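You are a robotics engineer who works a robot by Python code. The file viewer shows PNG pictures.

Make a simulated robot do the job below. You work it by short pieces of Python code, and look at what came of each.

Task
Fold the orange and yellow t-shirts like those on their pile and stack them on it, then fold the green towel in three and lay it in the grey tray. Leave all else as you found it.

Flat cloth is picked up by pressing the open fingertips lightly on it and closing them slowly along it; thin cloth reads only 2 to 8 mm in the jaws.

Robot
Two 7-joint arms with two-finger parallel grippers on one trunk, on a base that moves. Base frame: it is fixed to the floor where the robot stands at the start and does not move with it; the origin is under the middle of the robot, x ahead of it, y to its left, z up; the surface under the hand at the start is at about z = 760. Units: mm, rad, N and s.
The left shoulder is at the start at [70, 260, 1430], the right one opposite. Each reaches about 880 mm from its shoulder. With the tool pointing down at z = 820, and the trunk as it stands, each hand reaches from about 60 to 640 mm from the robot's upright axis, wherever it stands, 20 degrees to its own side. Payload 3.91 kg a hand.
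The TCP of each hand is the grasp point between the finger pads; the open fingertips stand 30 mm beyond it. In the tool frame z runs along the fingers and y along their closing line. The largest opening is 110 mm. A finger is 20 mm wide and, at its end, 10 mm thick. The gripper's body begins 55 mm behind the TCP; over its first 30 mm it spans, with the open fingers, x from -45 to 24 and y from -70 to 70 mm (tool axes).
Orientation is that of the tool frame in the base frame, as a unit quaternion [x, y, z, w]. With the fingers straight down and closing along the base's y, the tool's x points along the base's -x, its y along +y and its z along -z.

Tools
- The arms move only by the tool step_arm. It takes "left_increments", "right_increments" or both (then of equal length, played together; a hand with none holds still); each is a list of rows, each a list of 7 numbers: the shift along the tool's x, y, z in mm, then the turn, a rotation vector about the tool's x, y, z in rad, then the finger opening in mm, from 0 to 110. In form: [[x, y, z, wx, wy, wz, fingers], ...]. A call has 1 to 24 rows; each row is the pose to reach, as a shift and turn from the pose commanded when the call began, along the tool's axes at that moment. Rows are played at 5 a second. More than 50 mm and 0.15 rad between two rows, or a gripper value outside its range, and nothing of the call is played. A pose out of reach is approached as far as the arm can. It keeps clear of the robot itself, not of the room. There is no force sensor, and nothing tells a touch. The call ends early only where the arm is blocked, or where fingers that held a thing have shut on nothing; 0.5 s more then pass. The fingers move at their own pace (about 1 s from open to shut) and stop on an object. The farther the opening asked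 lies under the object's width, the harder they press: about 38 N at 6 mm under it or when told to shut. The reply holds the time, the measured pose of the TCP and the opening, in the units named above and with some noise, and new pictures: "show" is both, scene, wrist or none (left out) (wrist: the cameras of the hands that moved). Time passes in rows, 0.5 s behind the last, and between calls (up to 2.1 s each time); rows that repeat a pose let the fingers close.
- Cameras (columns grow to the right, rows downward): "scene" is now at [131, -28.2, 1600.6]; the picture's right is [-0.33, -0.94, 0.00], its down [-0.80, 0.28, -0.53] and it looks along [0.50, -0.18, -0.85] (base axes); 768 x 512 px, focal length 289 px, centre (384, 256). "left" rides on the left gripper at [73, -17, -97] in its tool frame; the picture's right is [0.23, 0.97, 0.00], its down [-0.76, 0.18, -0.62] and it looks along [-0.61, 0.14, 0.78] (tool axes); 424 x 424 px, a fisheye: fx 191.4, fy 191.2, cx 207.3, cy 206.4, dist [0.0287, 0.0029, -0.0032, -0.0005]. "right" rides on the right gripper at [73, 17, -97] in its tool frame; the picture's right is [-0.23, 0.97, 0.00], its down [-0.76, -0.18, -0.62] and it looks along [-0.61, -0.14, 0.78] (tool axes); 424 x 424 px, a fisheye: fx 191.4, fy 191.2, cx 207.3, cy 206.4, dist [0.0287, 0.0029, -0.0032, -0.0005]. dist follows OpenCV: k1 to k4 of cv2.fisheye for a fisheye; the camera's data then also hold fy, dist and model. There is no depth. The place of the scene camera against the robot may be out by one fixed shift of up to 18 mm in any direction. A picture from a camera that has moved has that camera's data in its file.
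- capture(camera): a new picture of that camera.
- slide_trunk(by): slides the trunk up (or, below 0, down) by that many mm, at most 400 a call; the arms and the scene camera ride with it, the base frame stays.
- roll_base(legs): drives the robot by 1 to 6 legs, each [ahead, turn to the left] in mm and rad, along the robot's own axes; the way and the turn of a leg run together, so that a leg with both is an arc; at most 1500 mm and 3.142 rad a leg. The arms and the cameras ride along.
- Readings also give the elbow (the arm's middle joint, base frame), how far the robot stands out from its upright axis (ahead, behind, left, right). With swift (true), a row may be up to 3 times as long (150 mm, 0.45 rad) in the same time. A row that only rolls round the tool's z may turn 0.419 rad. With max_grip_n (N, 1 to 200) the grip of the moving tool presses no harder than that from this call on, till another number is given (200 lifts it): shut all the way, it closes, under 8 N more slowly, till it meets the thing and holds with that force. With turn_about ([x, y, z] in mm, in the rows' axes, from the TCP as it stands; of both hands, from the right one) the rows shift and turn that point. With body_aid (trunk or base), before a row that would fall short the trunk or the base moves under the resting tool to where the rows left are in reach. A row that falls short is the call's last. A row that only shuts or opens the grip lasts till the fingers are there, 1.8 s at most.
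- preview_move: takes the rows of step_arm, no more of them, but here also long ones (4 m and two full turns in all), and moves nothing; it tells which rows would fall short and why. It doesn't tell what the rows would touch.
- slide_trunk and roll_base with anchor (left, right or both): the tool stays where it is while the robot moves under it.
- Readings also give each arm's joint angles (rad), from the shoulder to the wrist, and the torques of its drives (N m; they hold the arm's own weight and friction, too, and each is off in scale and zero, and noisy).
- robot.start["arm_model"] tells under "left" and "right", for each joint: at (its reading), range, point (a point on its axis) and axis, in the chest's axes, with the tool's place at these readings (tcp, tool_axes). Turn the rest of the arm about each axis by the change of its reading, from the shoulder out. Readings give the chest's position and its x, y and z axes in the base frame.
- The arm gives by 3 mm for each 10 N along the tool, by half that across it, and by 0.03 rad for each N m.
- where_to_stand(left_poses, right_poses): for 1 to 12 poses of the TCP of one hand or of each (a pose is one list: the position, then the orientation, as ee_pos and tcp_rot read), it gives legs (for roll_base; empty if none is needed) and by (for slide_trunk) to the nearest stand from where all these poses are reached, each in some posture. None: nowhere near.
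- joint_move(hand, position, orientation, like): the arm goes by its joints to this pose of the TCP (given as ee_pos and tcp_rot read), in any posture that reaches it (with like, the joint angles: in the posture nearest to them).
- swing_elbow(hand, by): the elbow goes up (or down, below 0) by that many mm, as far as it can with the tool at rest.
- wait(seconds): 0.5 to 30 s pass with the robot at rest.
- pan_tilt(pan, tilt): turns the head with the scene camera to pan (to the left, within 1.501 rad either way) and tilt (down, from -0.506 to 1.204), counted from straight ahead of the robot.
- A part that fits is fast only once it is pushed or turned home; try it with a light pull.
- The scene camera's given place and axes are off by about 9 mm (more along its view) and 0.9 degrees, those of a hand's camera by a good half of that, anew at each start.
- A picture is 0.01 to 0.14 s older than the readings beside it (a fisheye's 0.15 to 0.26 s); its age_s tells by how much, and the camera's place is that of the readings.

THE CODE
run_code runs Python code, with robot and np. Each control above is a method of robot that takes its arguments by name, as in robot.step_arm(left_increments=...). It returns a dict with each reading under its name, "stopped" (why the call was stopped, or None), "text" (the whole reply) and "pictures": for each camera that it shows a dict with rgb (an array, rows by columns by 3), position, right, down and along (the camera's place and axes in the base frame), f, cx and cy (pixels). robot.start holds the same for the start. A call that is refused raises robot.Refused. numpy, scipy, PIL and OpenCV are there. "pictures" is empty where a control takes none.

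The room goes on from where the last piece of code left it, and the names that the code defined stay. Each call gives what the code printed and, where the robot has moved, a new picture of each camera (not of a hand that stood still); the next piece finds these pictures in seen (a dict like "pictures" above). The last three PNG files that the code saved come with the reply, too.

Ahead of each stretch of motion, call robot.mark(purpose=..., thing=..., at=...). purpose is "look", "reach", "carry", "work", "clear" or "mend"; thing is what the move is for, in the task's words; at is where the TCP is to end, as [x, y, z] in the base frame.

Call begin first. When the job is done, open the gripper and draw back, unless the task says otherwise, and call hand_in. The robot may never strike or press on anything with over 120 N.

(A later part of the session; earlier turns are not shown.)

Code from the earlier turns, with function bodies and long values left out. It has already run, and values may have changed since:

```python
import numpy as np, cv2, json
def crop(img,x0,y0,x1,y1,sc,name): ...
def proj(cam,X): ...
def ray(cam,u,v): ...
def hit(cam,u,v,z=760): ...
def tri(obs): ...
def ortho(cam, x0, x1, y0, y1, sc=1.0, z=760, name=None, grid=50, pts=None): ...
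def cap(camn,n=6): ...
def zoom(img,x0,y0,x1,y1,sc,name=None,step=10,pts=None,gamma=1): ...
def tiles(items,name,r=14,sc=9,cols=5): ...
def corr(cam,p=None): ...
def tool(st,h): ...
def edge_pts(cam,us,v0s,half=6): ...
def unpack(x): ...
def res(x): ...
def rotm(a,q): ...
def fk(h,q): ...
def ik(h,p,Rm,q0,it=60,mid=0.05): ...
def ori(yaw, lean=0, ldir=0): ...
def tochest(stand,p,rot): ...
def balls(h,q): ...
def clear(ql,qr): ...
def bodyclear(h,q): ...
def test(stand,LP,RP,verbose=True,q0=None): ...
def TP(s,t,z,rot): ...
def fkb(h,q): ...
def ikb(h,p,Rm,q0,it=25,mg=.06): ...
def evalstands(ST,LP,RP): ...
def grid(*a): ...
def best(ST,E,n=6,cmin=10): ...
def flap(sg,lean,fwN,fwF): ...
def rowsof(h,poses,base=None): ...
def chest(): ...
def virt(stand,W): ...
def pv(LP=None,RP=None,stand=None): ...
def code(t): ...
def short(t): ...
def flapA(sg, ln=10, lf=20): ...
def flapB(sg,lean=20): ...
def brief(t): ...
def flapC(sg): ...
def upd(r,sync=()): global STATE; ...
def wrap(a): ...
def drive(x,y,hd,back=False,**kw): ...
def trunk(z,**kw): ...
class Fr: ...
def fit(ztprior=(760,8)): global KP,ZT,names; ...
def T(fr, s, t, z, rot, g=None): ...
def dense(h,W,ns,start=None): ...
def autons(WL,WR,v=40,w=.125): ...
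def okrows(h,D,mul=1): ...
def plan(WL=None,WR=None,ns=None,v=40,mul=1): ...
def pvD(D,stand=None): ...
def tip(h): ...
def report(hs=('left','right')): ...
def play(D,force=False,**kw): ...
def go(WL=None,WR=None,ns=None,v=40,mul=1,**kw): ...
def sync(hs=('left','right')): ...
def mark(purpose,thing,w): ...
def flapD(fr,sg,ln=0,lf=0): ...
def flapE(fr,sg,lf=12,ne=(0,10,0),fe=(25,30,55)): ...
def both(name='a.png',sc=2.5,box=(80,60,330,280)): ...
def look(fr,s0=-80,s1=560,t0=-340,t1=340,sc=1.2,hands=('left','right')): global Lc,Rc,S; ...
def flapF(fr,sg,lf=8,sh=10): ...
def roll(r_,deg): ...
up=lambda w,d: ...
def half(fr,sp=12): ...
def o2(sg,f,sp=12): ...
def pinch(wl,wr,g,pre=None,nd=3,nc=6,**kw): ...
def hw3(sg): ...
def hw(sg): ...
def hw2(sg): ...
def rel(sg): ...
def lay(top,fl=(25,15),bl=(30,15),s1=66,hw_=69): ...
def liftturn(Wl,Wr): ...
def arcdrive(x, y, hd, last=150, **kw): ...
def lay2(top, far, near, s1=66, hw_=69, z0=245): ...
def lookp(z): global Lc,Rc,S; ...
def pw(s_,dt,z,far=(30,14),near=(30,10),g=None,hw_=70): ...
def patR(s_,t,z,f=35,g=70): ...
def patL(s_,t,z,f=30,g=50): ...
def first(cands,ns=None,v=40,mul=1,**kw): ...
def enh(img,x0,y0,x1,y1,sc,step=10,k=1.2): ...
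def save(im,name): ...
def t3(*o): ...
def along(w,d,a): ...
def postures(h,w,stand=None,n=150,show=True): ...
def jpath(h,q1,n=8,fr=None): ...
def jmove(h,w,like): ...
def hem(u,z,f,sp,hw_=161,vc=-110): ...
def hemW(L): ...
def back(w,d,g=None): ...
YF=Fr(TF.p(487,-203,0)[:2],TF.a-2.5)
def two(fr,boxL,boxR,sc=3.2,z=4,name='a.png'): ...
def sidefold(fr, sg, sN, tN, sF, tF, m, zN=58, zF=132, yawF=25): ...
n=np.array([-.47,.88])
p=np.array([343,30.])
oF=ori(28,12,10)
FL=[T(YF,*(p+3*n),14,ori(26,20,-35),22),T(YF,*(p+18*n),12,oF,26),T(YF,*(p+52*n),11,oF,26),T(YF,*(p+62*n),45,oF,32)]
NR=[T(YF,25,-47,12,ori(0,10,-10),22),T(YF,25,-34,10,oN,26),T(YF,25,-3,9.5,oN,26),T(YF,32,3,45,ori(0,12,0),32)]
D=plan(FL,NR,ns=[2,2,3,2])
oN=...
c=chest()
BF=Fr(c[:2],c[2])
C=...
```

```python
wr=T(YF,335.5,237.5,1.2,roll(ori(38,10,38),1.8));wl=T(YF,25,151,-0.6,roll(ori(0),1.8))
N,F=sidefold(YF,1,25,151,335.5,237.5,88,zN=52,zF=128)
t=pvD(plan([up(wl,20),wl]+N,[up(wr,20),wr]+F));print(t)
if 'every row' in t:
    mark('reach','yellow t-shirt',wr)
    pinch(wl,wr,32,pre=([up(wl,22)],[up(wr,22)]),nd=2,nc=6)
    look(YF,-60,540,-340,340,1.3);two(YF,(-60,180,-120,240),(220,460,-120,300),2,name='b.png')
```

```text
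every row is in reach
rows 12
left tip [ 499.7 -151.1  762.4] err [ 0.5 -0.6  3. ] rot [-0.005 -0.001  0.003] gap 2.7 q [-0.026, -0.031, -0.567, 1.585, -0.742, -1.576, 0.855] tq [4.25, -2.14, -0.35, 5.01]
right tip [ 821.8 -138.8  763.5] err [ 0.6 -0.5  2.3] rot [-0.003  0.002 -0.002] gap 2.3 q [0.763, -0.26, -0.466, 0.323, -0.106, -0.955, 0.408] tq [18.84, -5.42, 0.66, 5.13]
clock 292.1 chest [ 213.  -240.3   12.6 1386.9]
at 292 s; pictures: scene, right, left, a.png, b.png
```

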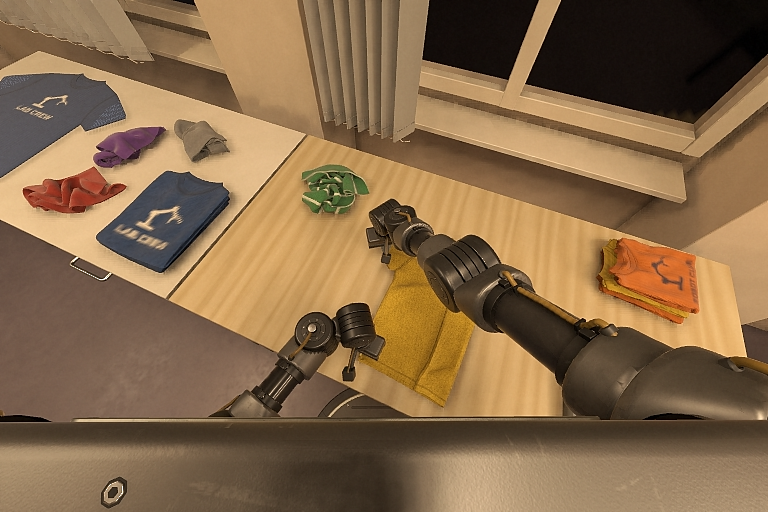

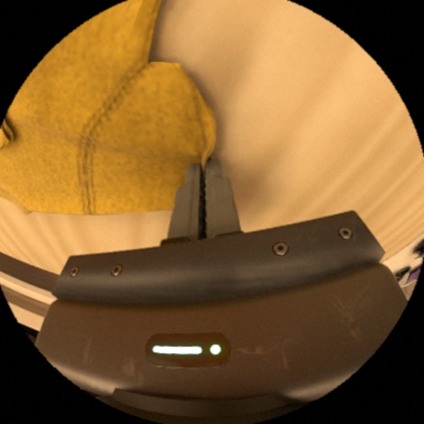

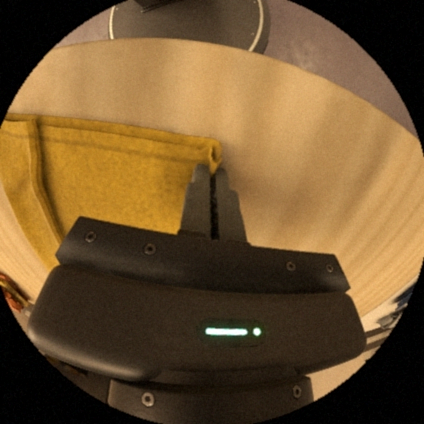

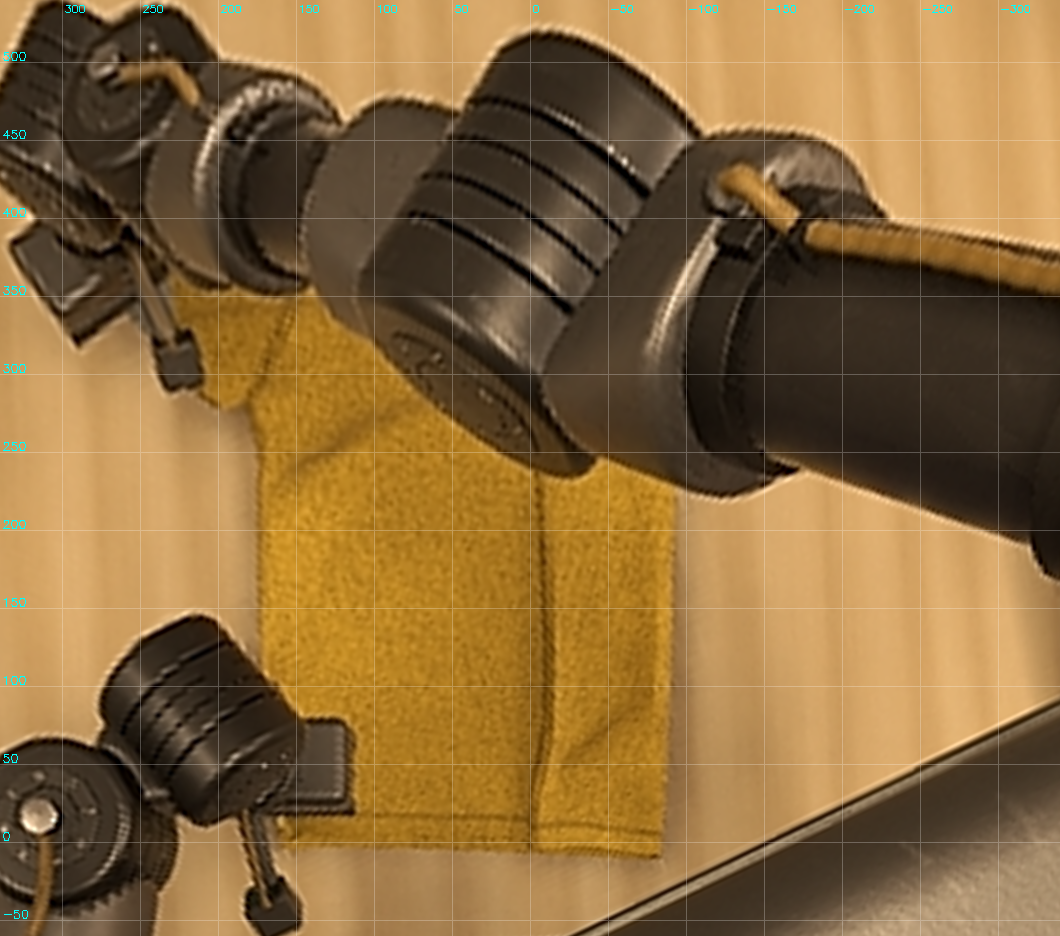

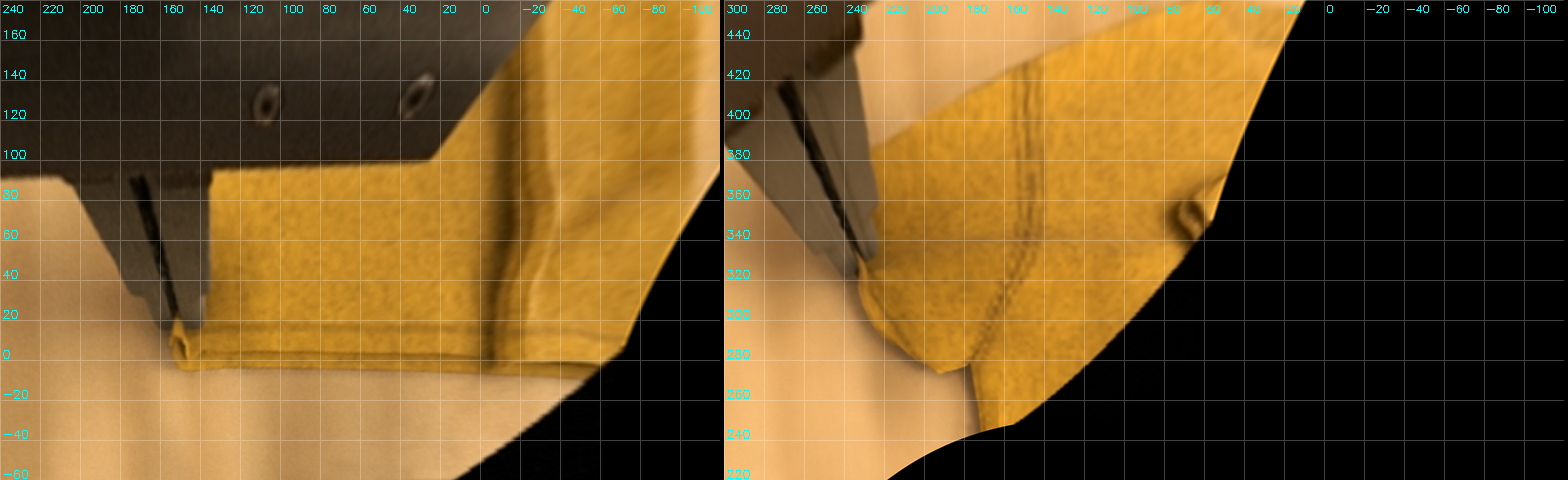

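```python
N,F=sidefold(YF,1,25,151,335.5,237.5,91,zN=50,zF=125)
N[-1]=up(N[-1],1);F[-1]=up(F[-1],8)
mark('work','yellow t-shirt',F[-1])
go(N,F,ns=[3,3,3,3],v=35)
look(YF,-60,540,-340,340,1.3)
```

```text
rows 14
left tip [ 471.  -267.3  775.5] err [-0.4 -0.2  0.5] rot [-0.002 -0.001 -0.004] gap 2.7 q [0.236, -0.012, -1.347, 1.532, -0.541, -1.503, 1.435] tq [6.35, -7.36, 2.29, 8.39]
right tip [ 757.2 -424.8  783.6] err [-0.  -0.6  0.6] rot [-0.004  0.001  0.002] gap 2.3 q [0.07, -0.113, 0.574, 1.536, -0.744, -1.162, 1.038] tq [10.11, 1.64, -1.98, 6.94]
clock 296.1 chest [ 213.9 -239.7   12.7 1387.7]
at 296 s; pictures: scene, right, left, a.png, b.png
```

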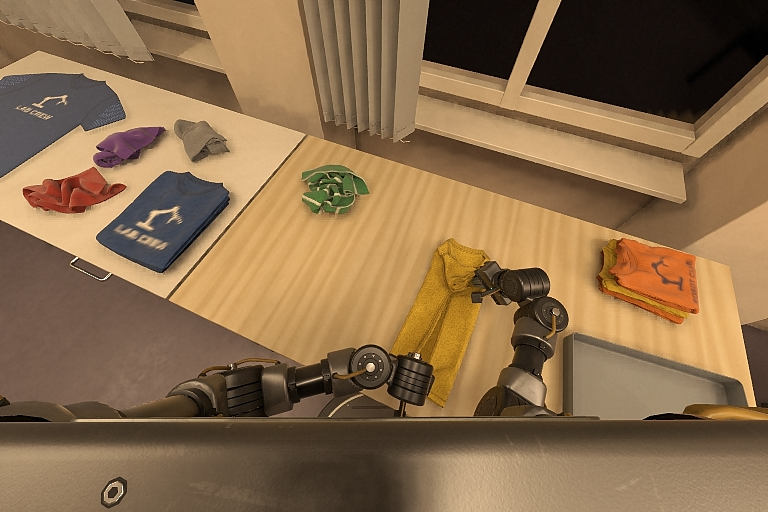

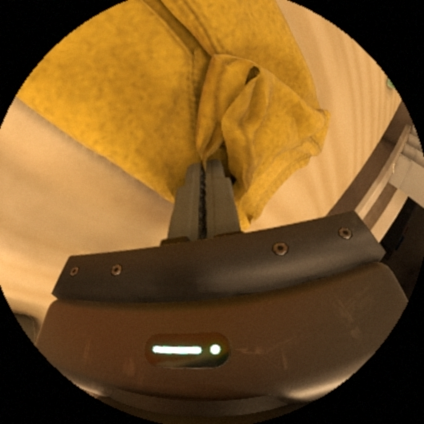

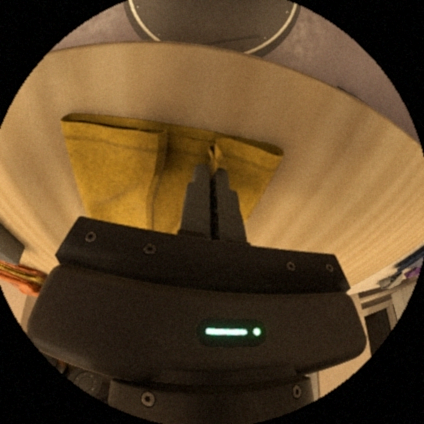

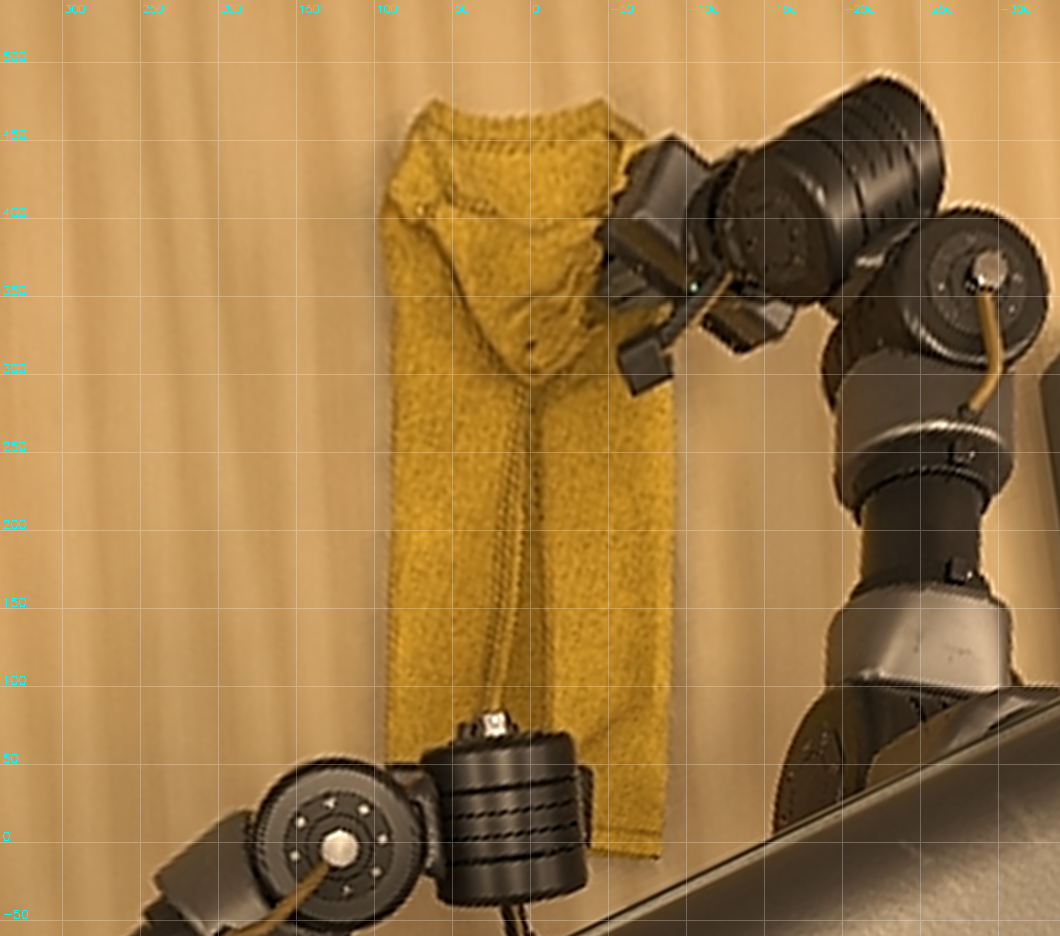

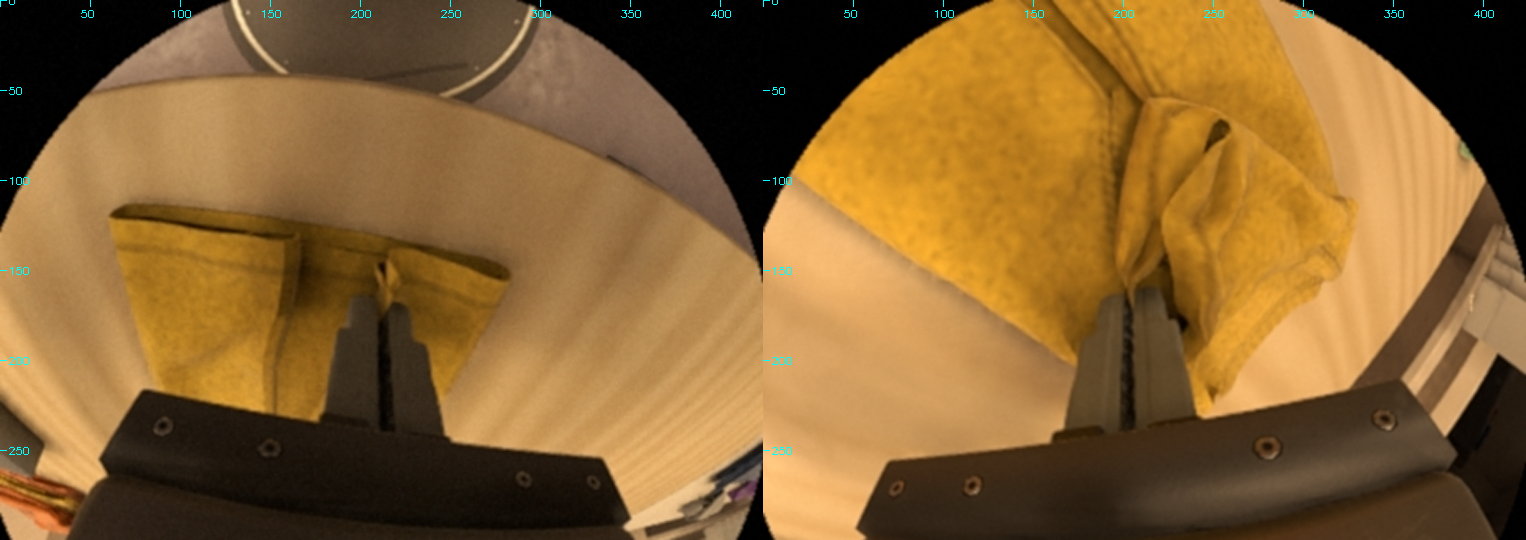

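```python
n=np.array([-.40,-.92]);p=np.array([339.5,-55.5])
oF=ori(-26,14,-35)
FR=[T(YF,*(p+2*n),24,ori(-25,22,40),16),T(YF,*(p-6*n),46,ori(-26,14,-10),30),T(YF,*(p-22*n),40,oF,30),T(YF,*(p-14*n),19,oF,30),T(YF,*(p+30*n),16,oF,30),T(YF,*(p+40*n),55,oF,32)]
oN=ori(0,14,-60);dz=3.8
NL=[T(YF,25,30,14,ori(0,12,-10),22),T(YF,25,20,11+dz,oN,26),T(YF,25,6,11+dz,oN,26),T(YF,25,-10,11+dz,oN,26),T(YF,32,-12,45,oN,32),T(YF,50,10,70,ori(0,14,-20),32)]
mark('work','yellow t-shirt',FR[-2])
go(NL,FR,ns=[2,1,1,2,3,2])
look(YF,-60,540,-340,340,1.3)
```

```text
rows 13
left tip [ 490.6 -293.1  829.9] err [-0.1  0.2 -0.1] rot [-0.     0.002 -0.   ] gap 32.8 q [0.131, -0.07, -1.077, 1.662, -0.747, -1.546, 1.379] tq [5.7, -9.72, 0.86, 7.64]
right tip [ 732.6 -456.7  815.5] err [-0.4 -0.5  0.5] rot [ 0.001  0.004 -0.001] gap 33.0 q [0.075, 0.211, -0.152, 1.669, -0.147, -1.628, 1.204] tq [11.45, 4.08, 1.61, 6.67]
clock 299.6 chest [ 214.1 -240.    12.7 1387.1]
at 300 s; pictures: scene, right, left, a.png, b.png
```

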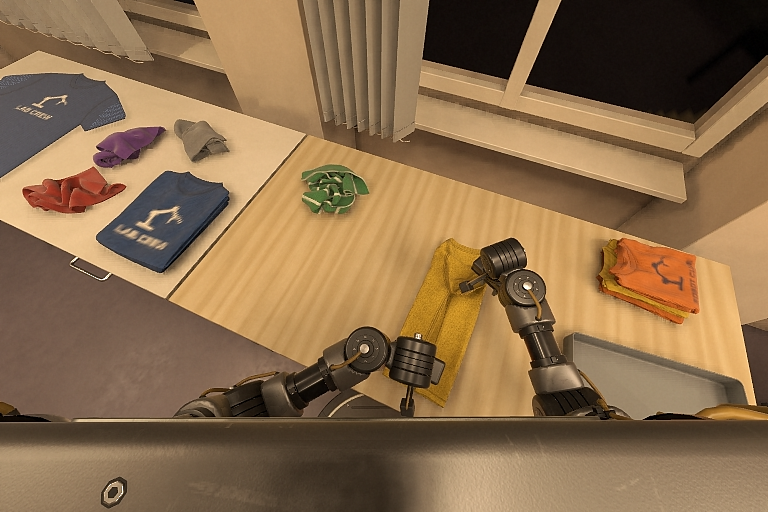

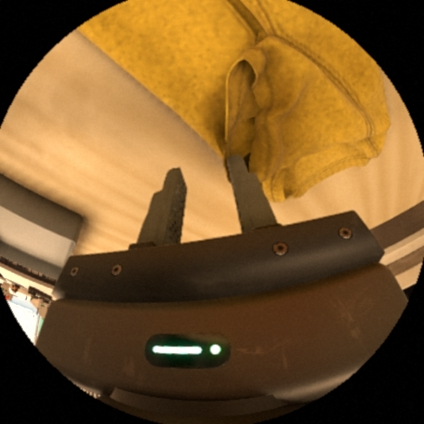

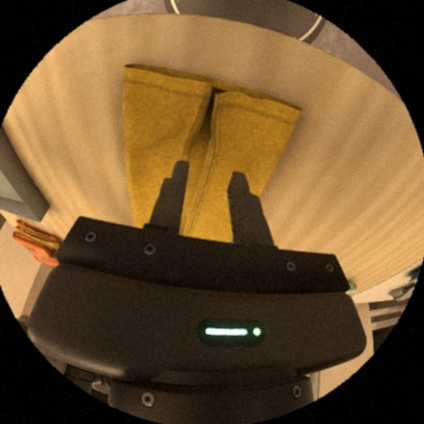

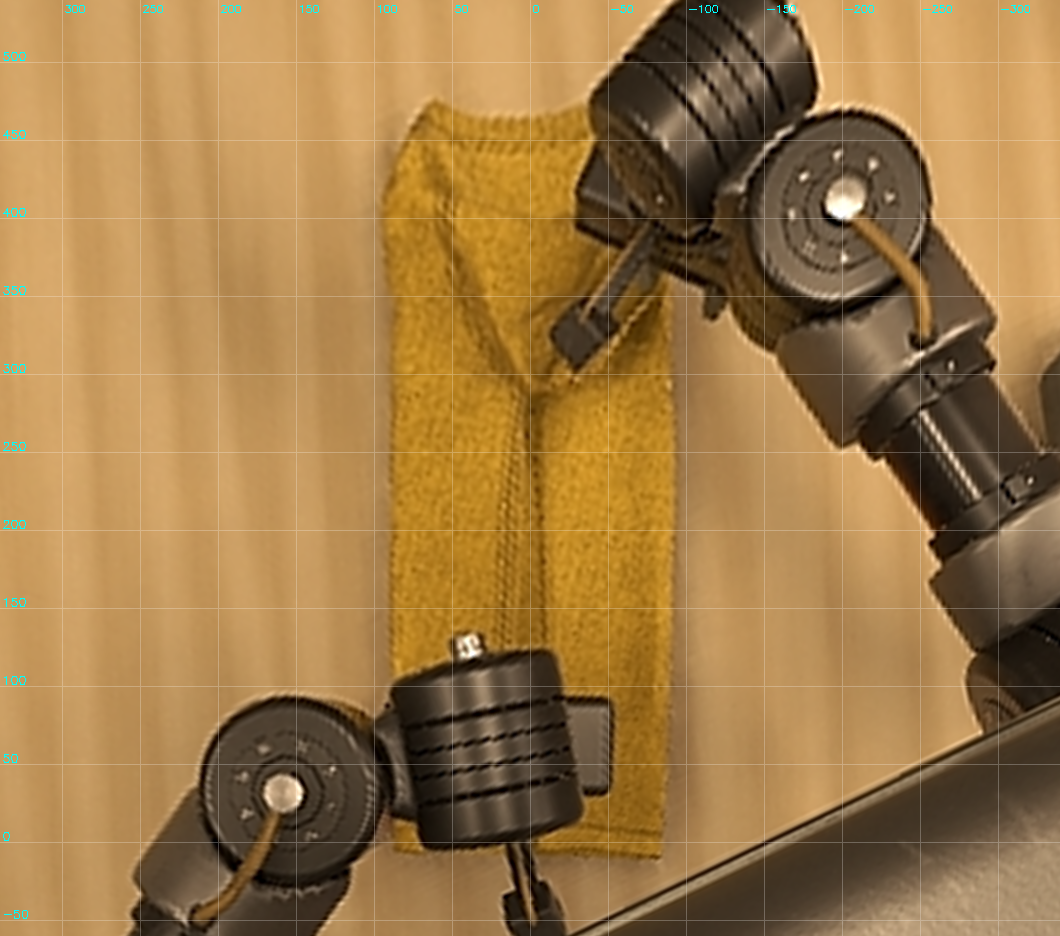

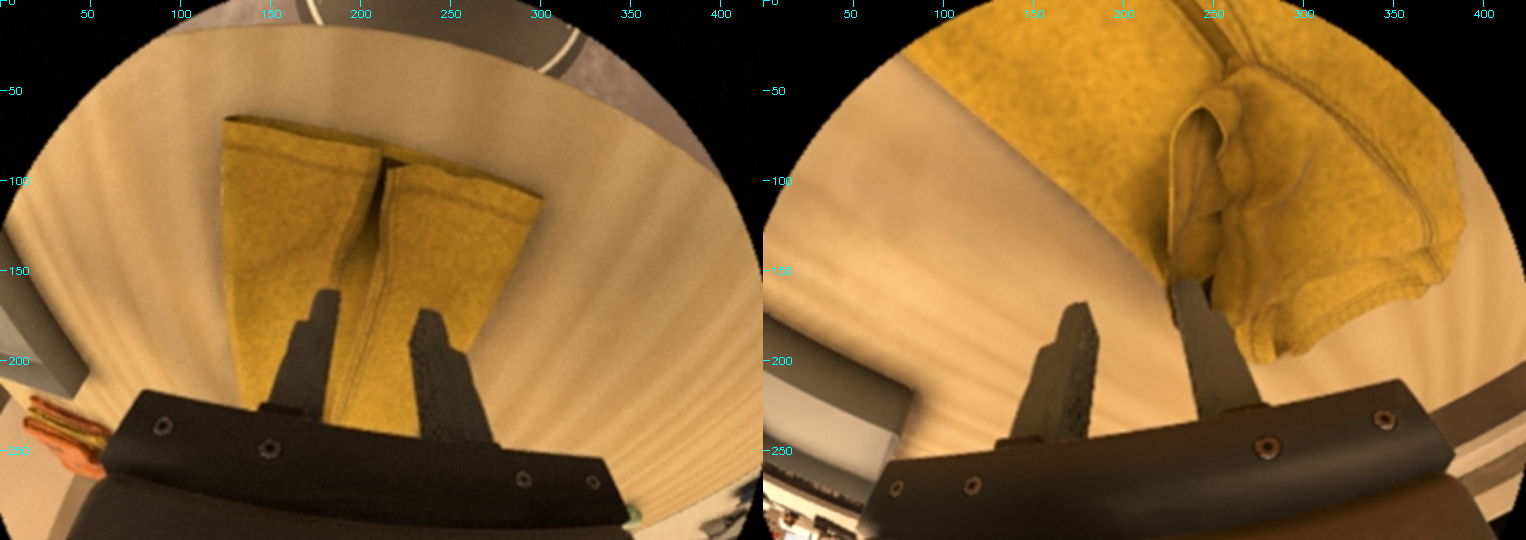

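```python
c=chest();BF=Fr(c[:2],c[2])
C=[([T(BF,400,90,105,ori(-50,20,-20),36),T(BF,560,82,100,o2(1,f,9),36)],[T(BF,520,-230,100,ori(10,18,0),36),T(BF,560,-82,100,o2(-1,f,9),36)]) for f in (14,20)]
mark('reach','yellow t-shirt',YF.p(445,0,790))
if first(C):
    st=YF.p(-135,-4,0)
    upd(robot.roll_base(legs=[[0,float(np.radians(wrap(YF.a-c[2])))],[95,0]]),('left','right'));trunk(1355)
    print(YF.inv(chest()[:2]))
    look(YF,-60,540,-340,340,1.3);two(YF,(300,520,-120,120),(300,520,-120,120),3,z=10,name='b.png')
```

```text
candidate 0
rows 20
left tip [742.9 -36.9 859.6] err [ 0.4  0.3 -0.4] rot [ 0.005  0.    -0.   ] gap 35.8 q [0.466, 0.0, -0.281, 1.3, -1.124, -1.342, -0.18] tq [16.66, -2.47, 1.86, 8.33]
right tip [ 778.3 -197.2  859.2] err [-0.1  0.3 -0.8] rot [-0.005  0.001  0.004] gap 36.0 q [0.463, -0.007, -0.269, 1.3, -1.121, -1.351, -0.197] tq [16.98, -1.95, 1.65, 6.77]
clock 304.0 chest [ 214.9 -239.2   12.7 1387.5]
[ 305.3 -261.9  -13.5 1354.7]
[-137.707968     -2.45322023    0.        ]
at 308 s; pictures: scene, right, left, a.png, b.png
```

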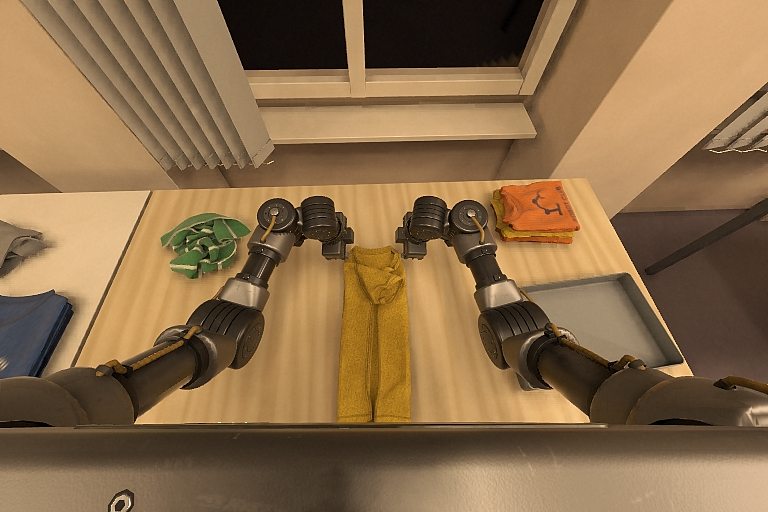

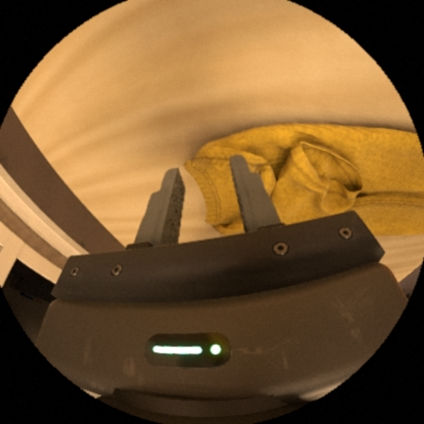

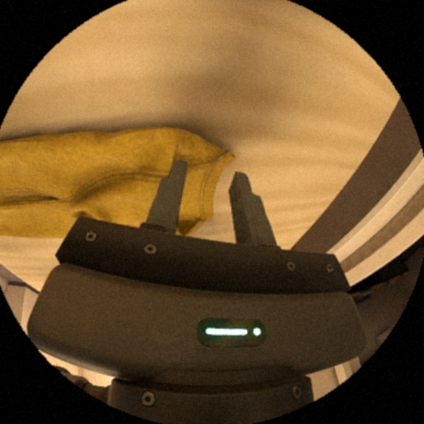

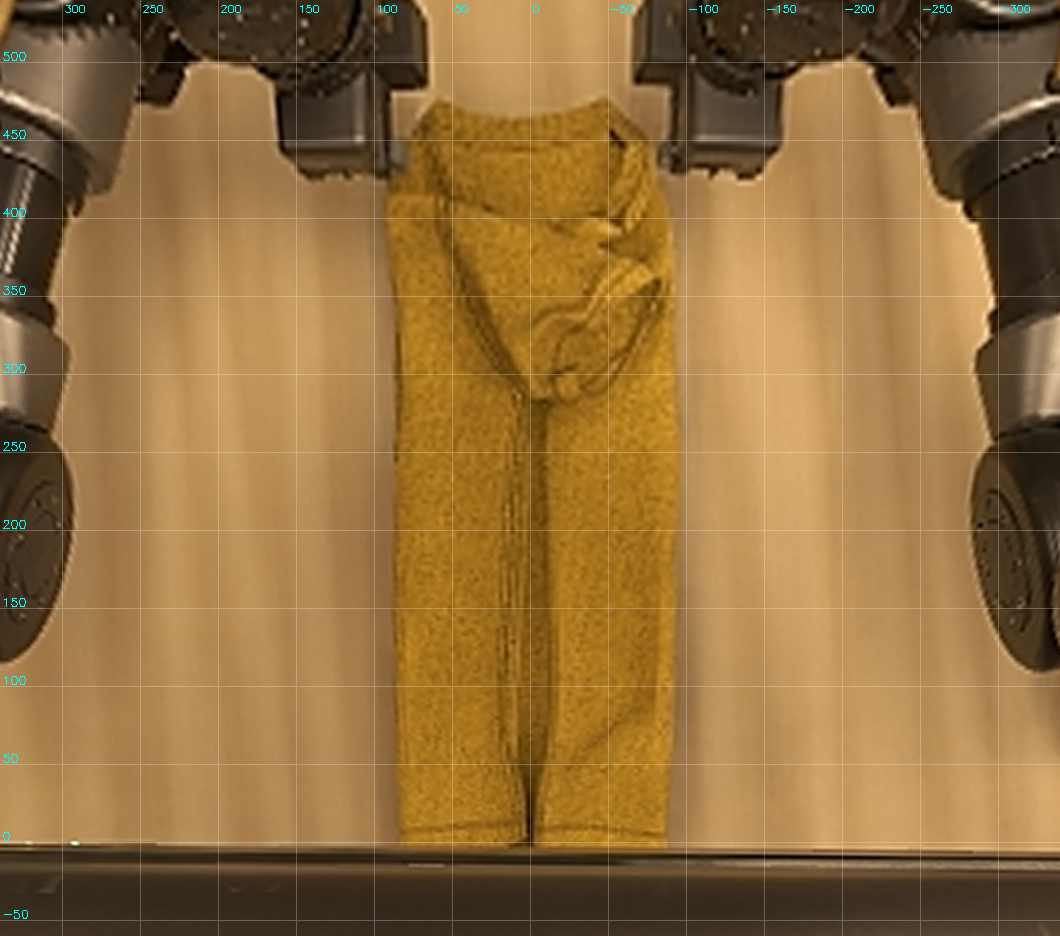

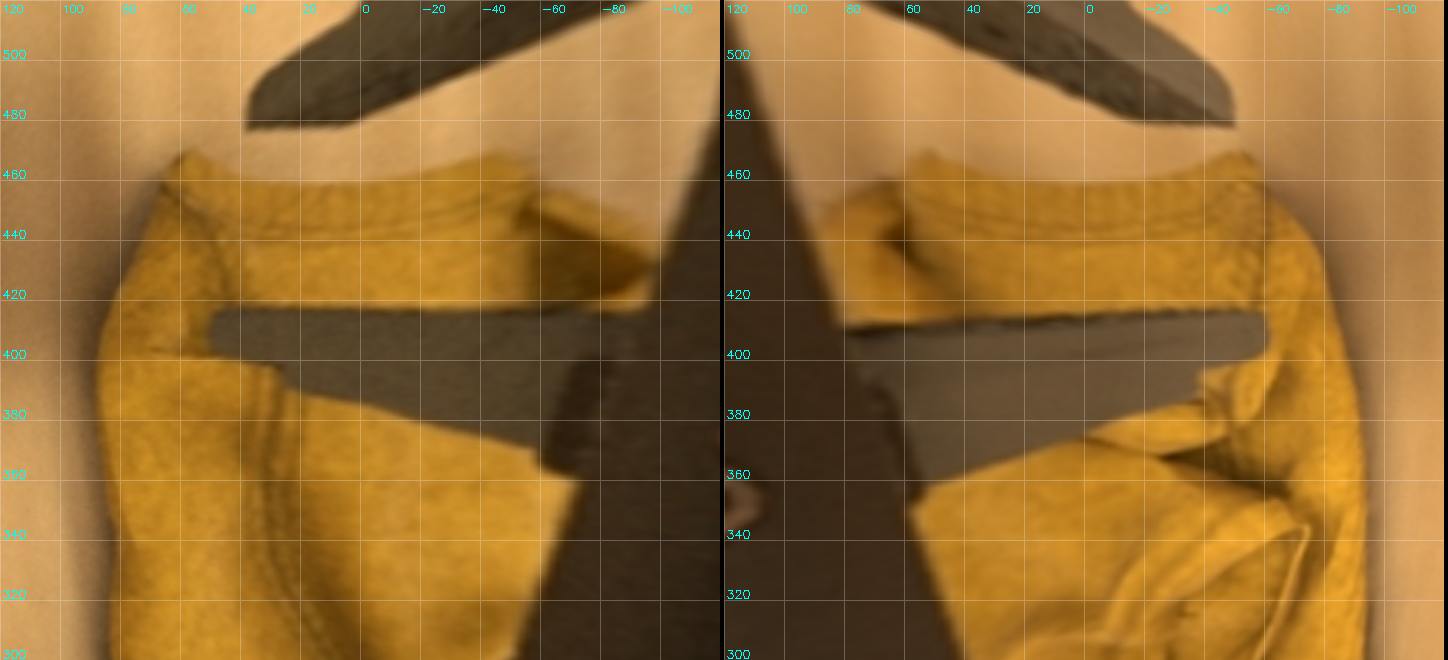

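```python
for f in (-5,-3,0):
    wl=T(YF,438,64,2.8,o2(1,f,9));wr=T(YF,437,-68,2.8,o2(-1,f,9))
    t=pvD(plan([up(wl,35),wl],[up(wr,35),wr]));print(f,t)
    if 'every row' in t: break
pinch(wl,wr,40,pre=([up(wl,36)],[up(wr,36)]),nd=3,nc=6)
look(YF,-60,540,-340,340,1.3)
```

```text
-5 every row is in reach
rows 14
left tip [ 881.3 -331.   764.3] err [ 0.6 -0.2  1.5] rot [-0.004  0.    -0.002] gap 4.2 q [0.787, -0.106, -0.283, 0.445, -0.815, -1.147, -0.531] tq [19.69, -1.49, 0.67, 5.99]
right tip [ 850.3 -459.7  764.8] err [ 1.  -0.8  2. ] rot [-0.002 -0.003 -0.001] gap 3.0 q [0.784, -0.113, -0.278, 0.45, -0.801, -1.159, -0.541] tq [18.74, -1.59, 0.37, 4.28]
clock 314.0 chest [ 304.9 -261.8  -13.5 1354.7]
at 314 s; pictures: scene, right, left, a.png, b.png
```

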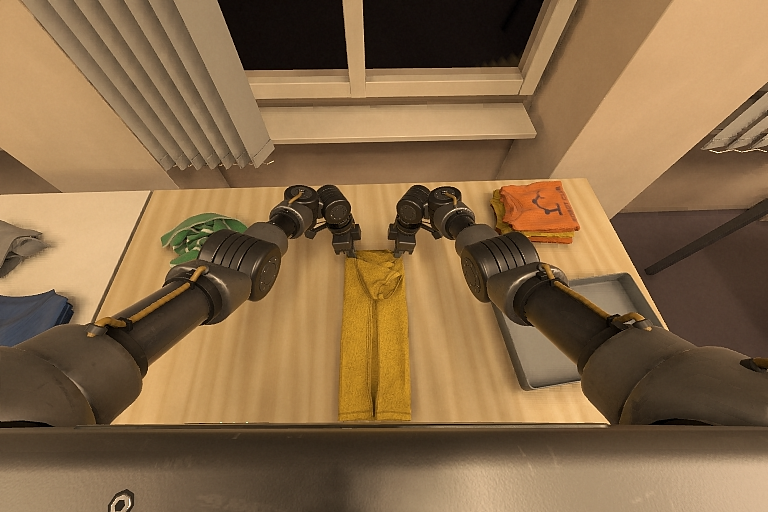

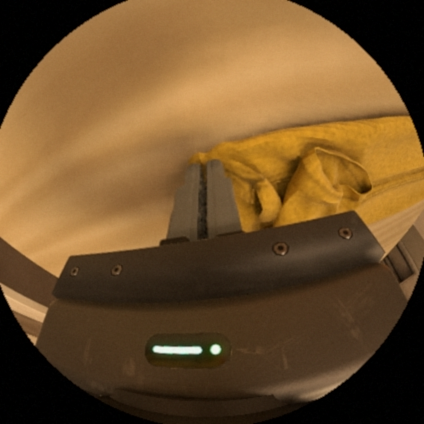

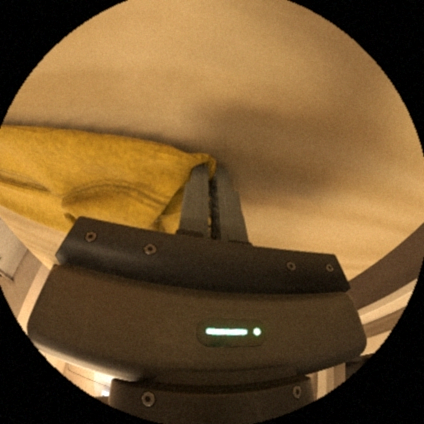

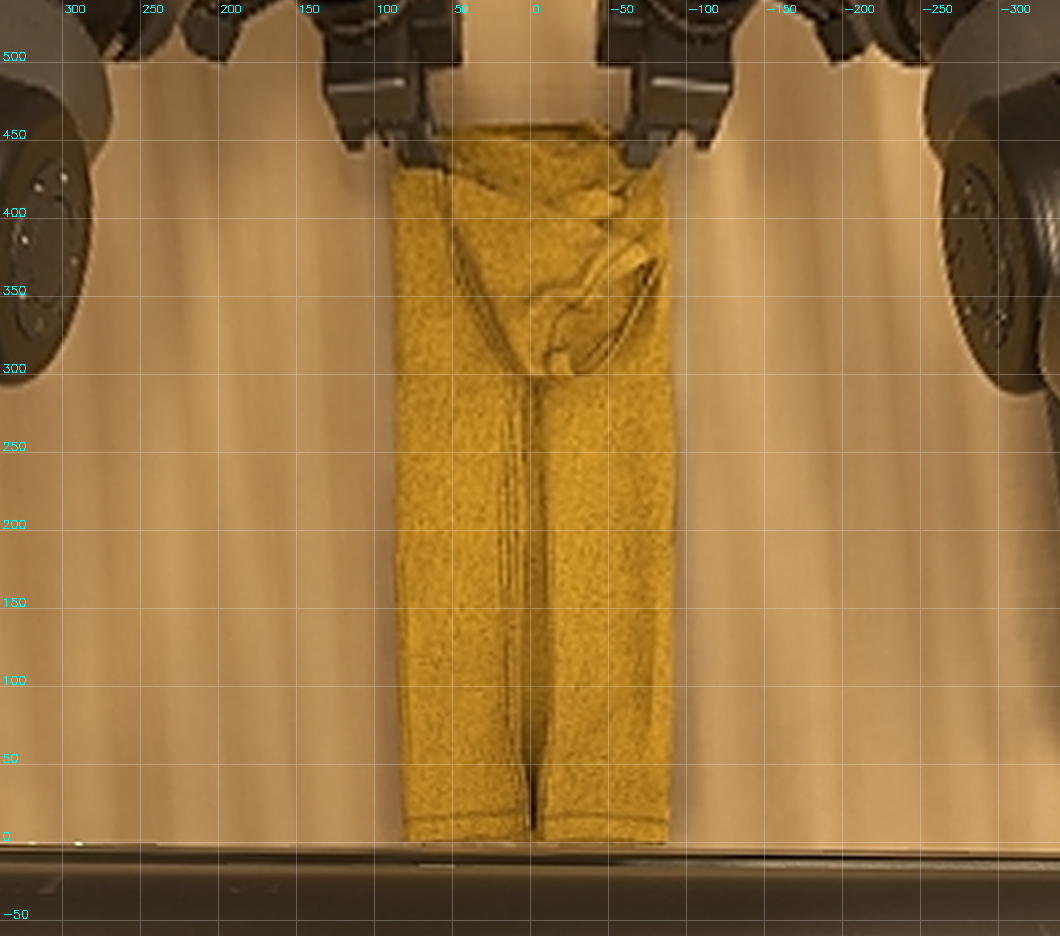

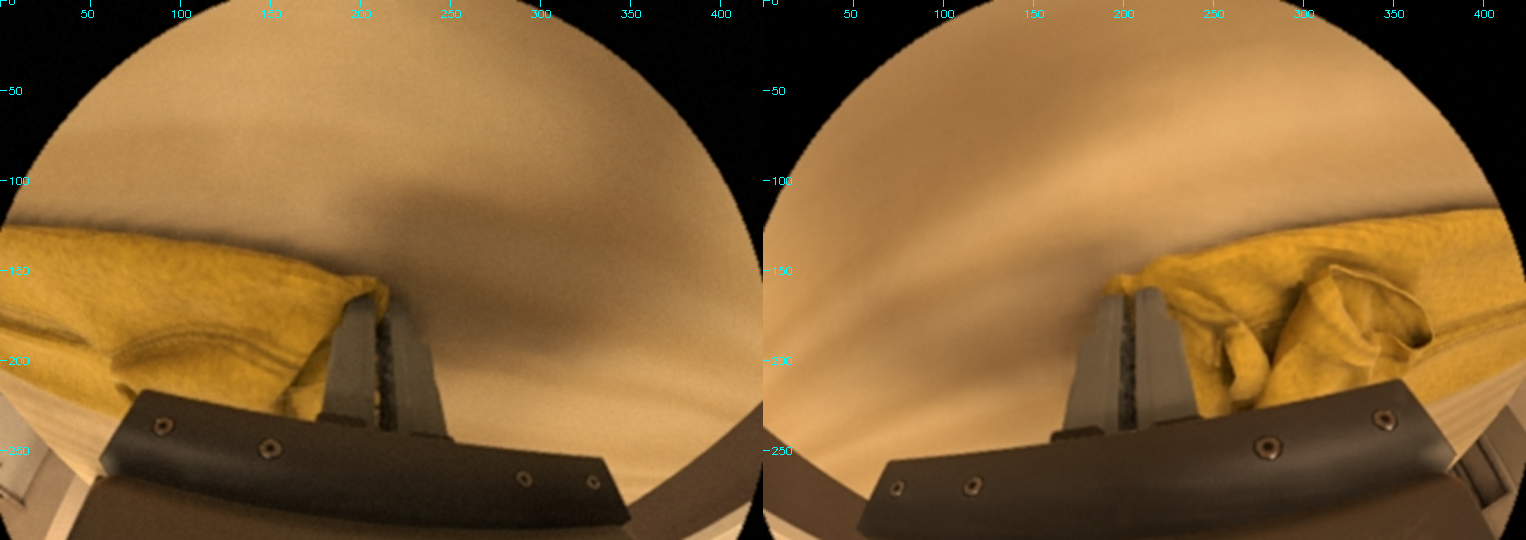

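```python
def sh(s_,z,f,g=None,dt=-2,hw_=66,sp=9): return [T(YF,s_,sg*hw_+dt,z,o2(sg,f,sp),g) for sg in (1,-1)]
def LR(L): return [w[0] for w in L],[w[1] for w in L]
WL,WR=LR([sh(425,55,6),sh(372,125,22),sh(290,172,36)])
mark('work','yellow t-shirt',WL[-1]);go(WL,WR,v=35)
S=cap('scene');save(enh(S['rgb'],270,200,490,430,4,step=20),'a.png');Lc,Rc=both('b.png',1.9,(0,20,424,280))
```

```text
rows 8
left tip [ 738.  -296.6  931.3] err [ 1.3 -0.2 -0.7] rot [0.001 0.002 0.001] gap 4.0 q [1.426, -0.04, -2.227, 2.171, -1.473, -1.065, 2.374] tq [17.62, -1.11, 5.17, 2.7]
right tip [ 706.1 -425.6  930.8] err [ 0.1 -0.9 -1.1] rot [0.002 0.006 0.   ] gap 3.0 q [1.428, -0.04, -2.225, 2.169, -1.459, -1.059, 2.36] tq [17.85, -0.1, 5.22, 1.63]
clock 317.6 chest [ 307.4 -262.6  -13.5 1354.6]
at 318 s; pictures: scene, right, left, a.png, b.png
```

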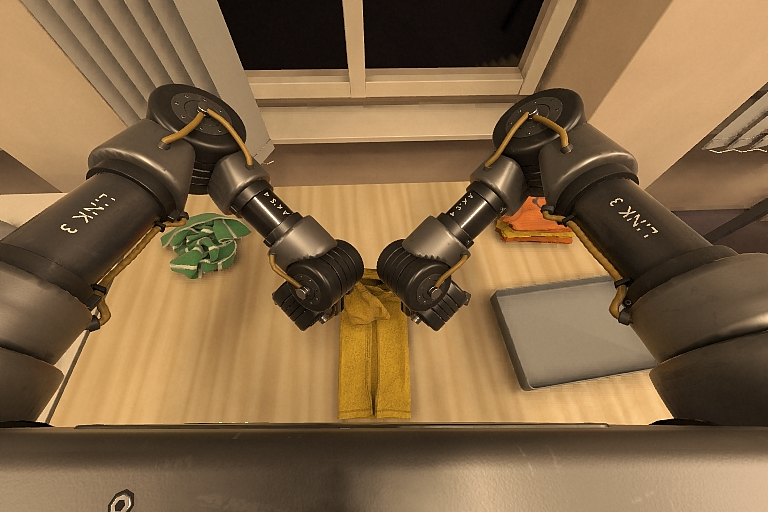

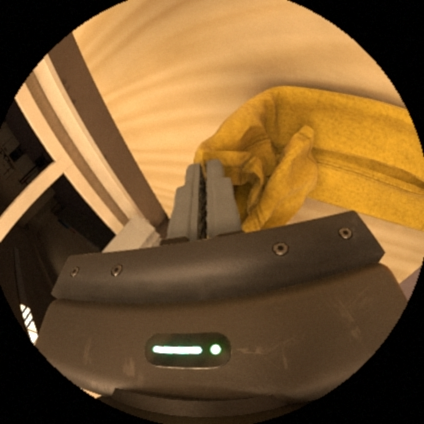

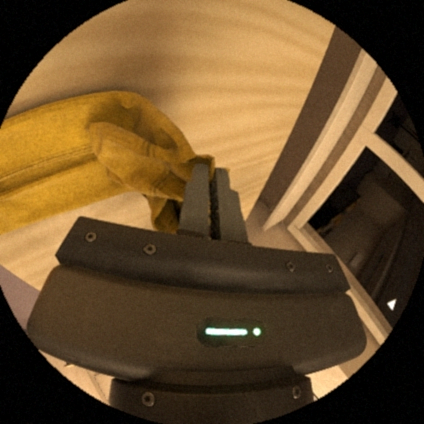

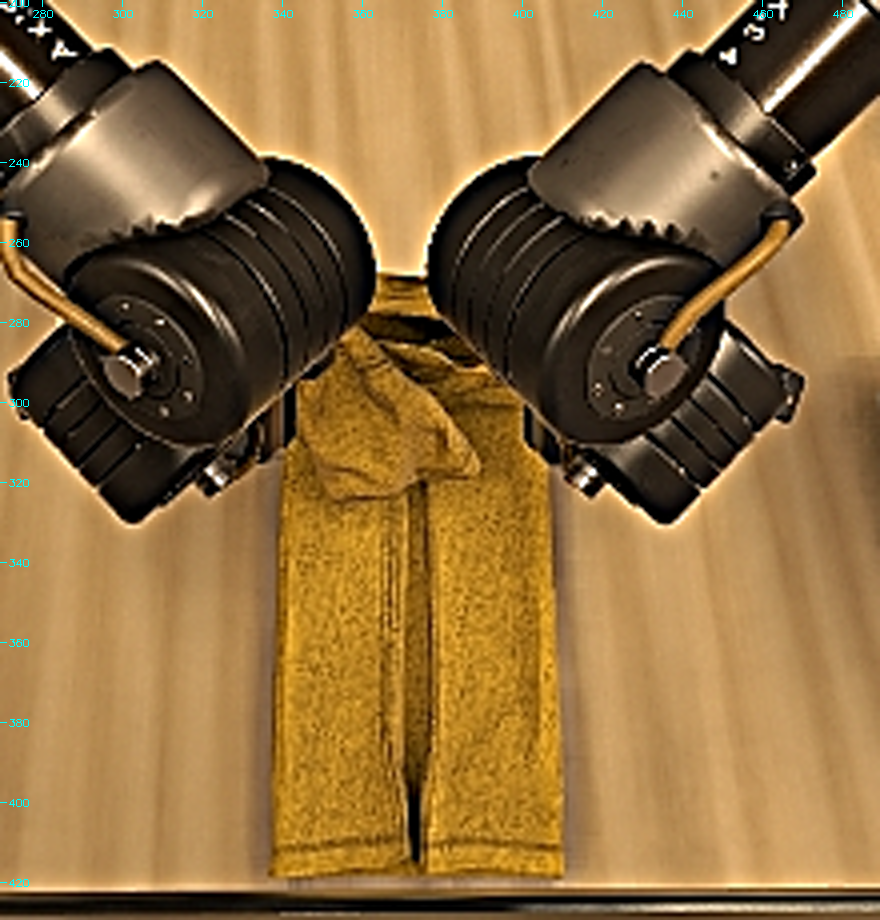

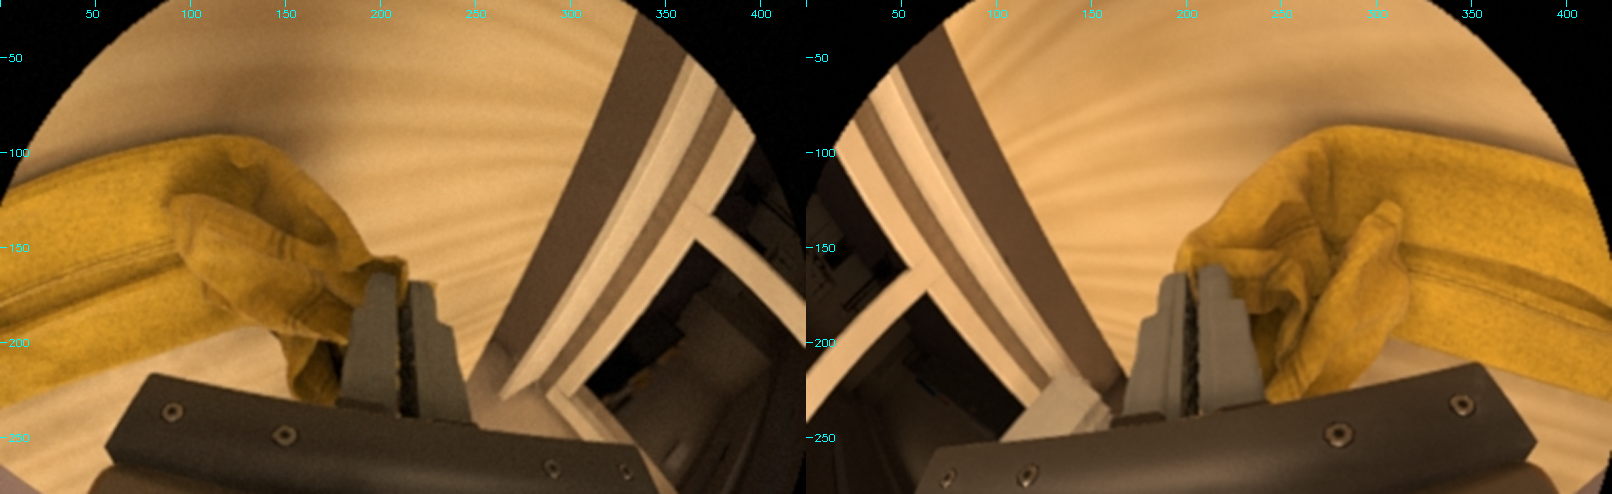

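```python
r=upd(robot.roll_base(legs=[[-220,0]],anchor='both'),('left','right'));report();print(YF.inv(chest()[:2]),YF.inv(tip('left')),YF.inv(tip('right')))
WL,WR=LR([sh(215,168,42),sh(130,130,48),sh(70,75,52),sh(42,40,54)])
print(pvD(plan(WL,WR)))
S=cap('scene');save(enh(S['rgb'],270,140,490,370,4,step=20),'a.png')
```

```text
left tip [ 738.5 -294.1  931.2] err [0. 0. 0.] rot [0. 0. 0.] gap 4.0 q [1.485, 0.209, -2.122, 1.515, -0.625, -0.599, 1.136] tq [23.53, -0.45, 7.36, 0.43]
right tip [ 707.7 -422.6  930.9] err [0. 0. 0.] rot [0. 0. 0.] gap 3.0 q [1.489, 0.199, -2.128, 1.508, -0.627, -0.59, 1.145] tq [23.46, 0.98, 6.98, -0.55]
clock 322.9 chest [  93.  -211.2  -13.3 1354.7]
[-355.97790565   -2.33356312    0.        ] [291.14799338  66.58701751 931.15422382] [290.99416359 -65.47668625 930.85288673]
every row is in reach
at 323 s; pictures: scene, a.png
```

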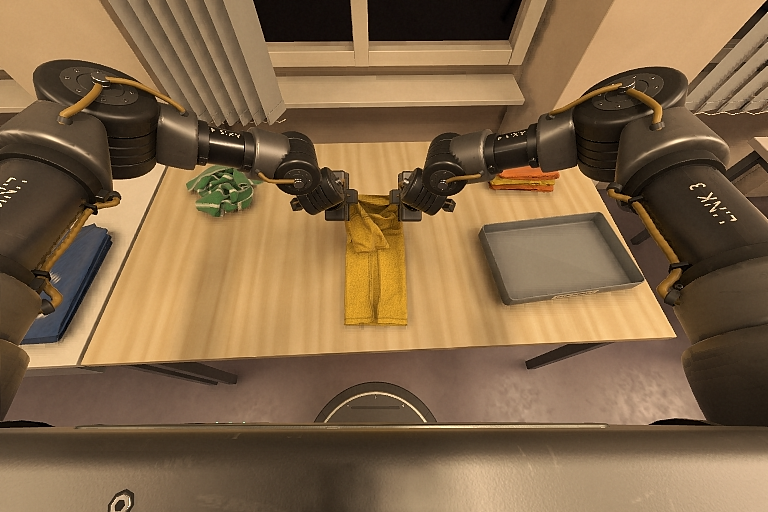

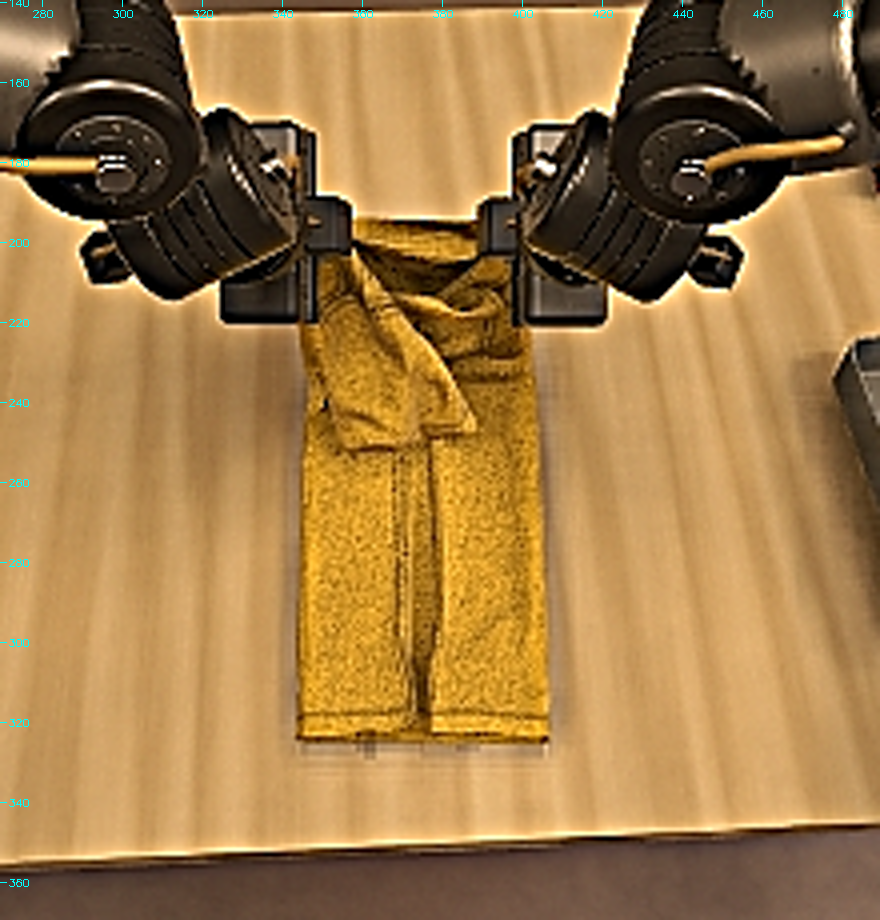

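```python
WL,WR=LR([sh(215,168,42),sh(130,132,48),sh(70,80,52),sh(42,38,54)])
go(WL,WR,v=35)
look(YF,-100,340,-240,240,1.8)
```

```text
rows 11
left tip [ 495.3 -238.7  798.3] err [-0.3  0.3  0.2] rot [-0.    -0.005 -0.002] gap 4.0 q [1.054, -0.054, -2.564, 1.761, -0.621, -1.623, 1.621] tq [15.33, -2.18, 3.77, 4.54]
right tip [ 464.7 -367.   798.6] err [-0.2  0.3  0.6] rot [-0.     0.    -0.001] gap 3.0 q [1.051, -0.047, -2.552, 1.765, -0.628, -1.623, 1.618] tq [15.79, -2.4, 3.78, 2.55]
clock 325.7 chest [  92.2 -211.4  -13.3 1354.9]
at 326 s; pictures: scene, right, left, a.png, b.png
```

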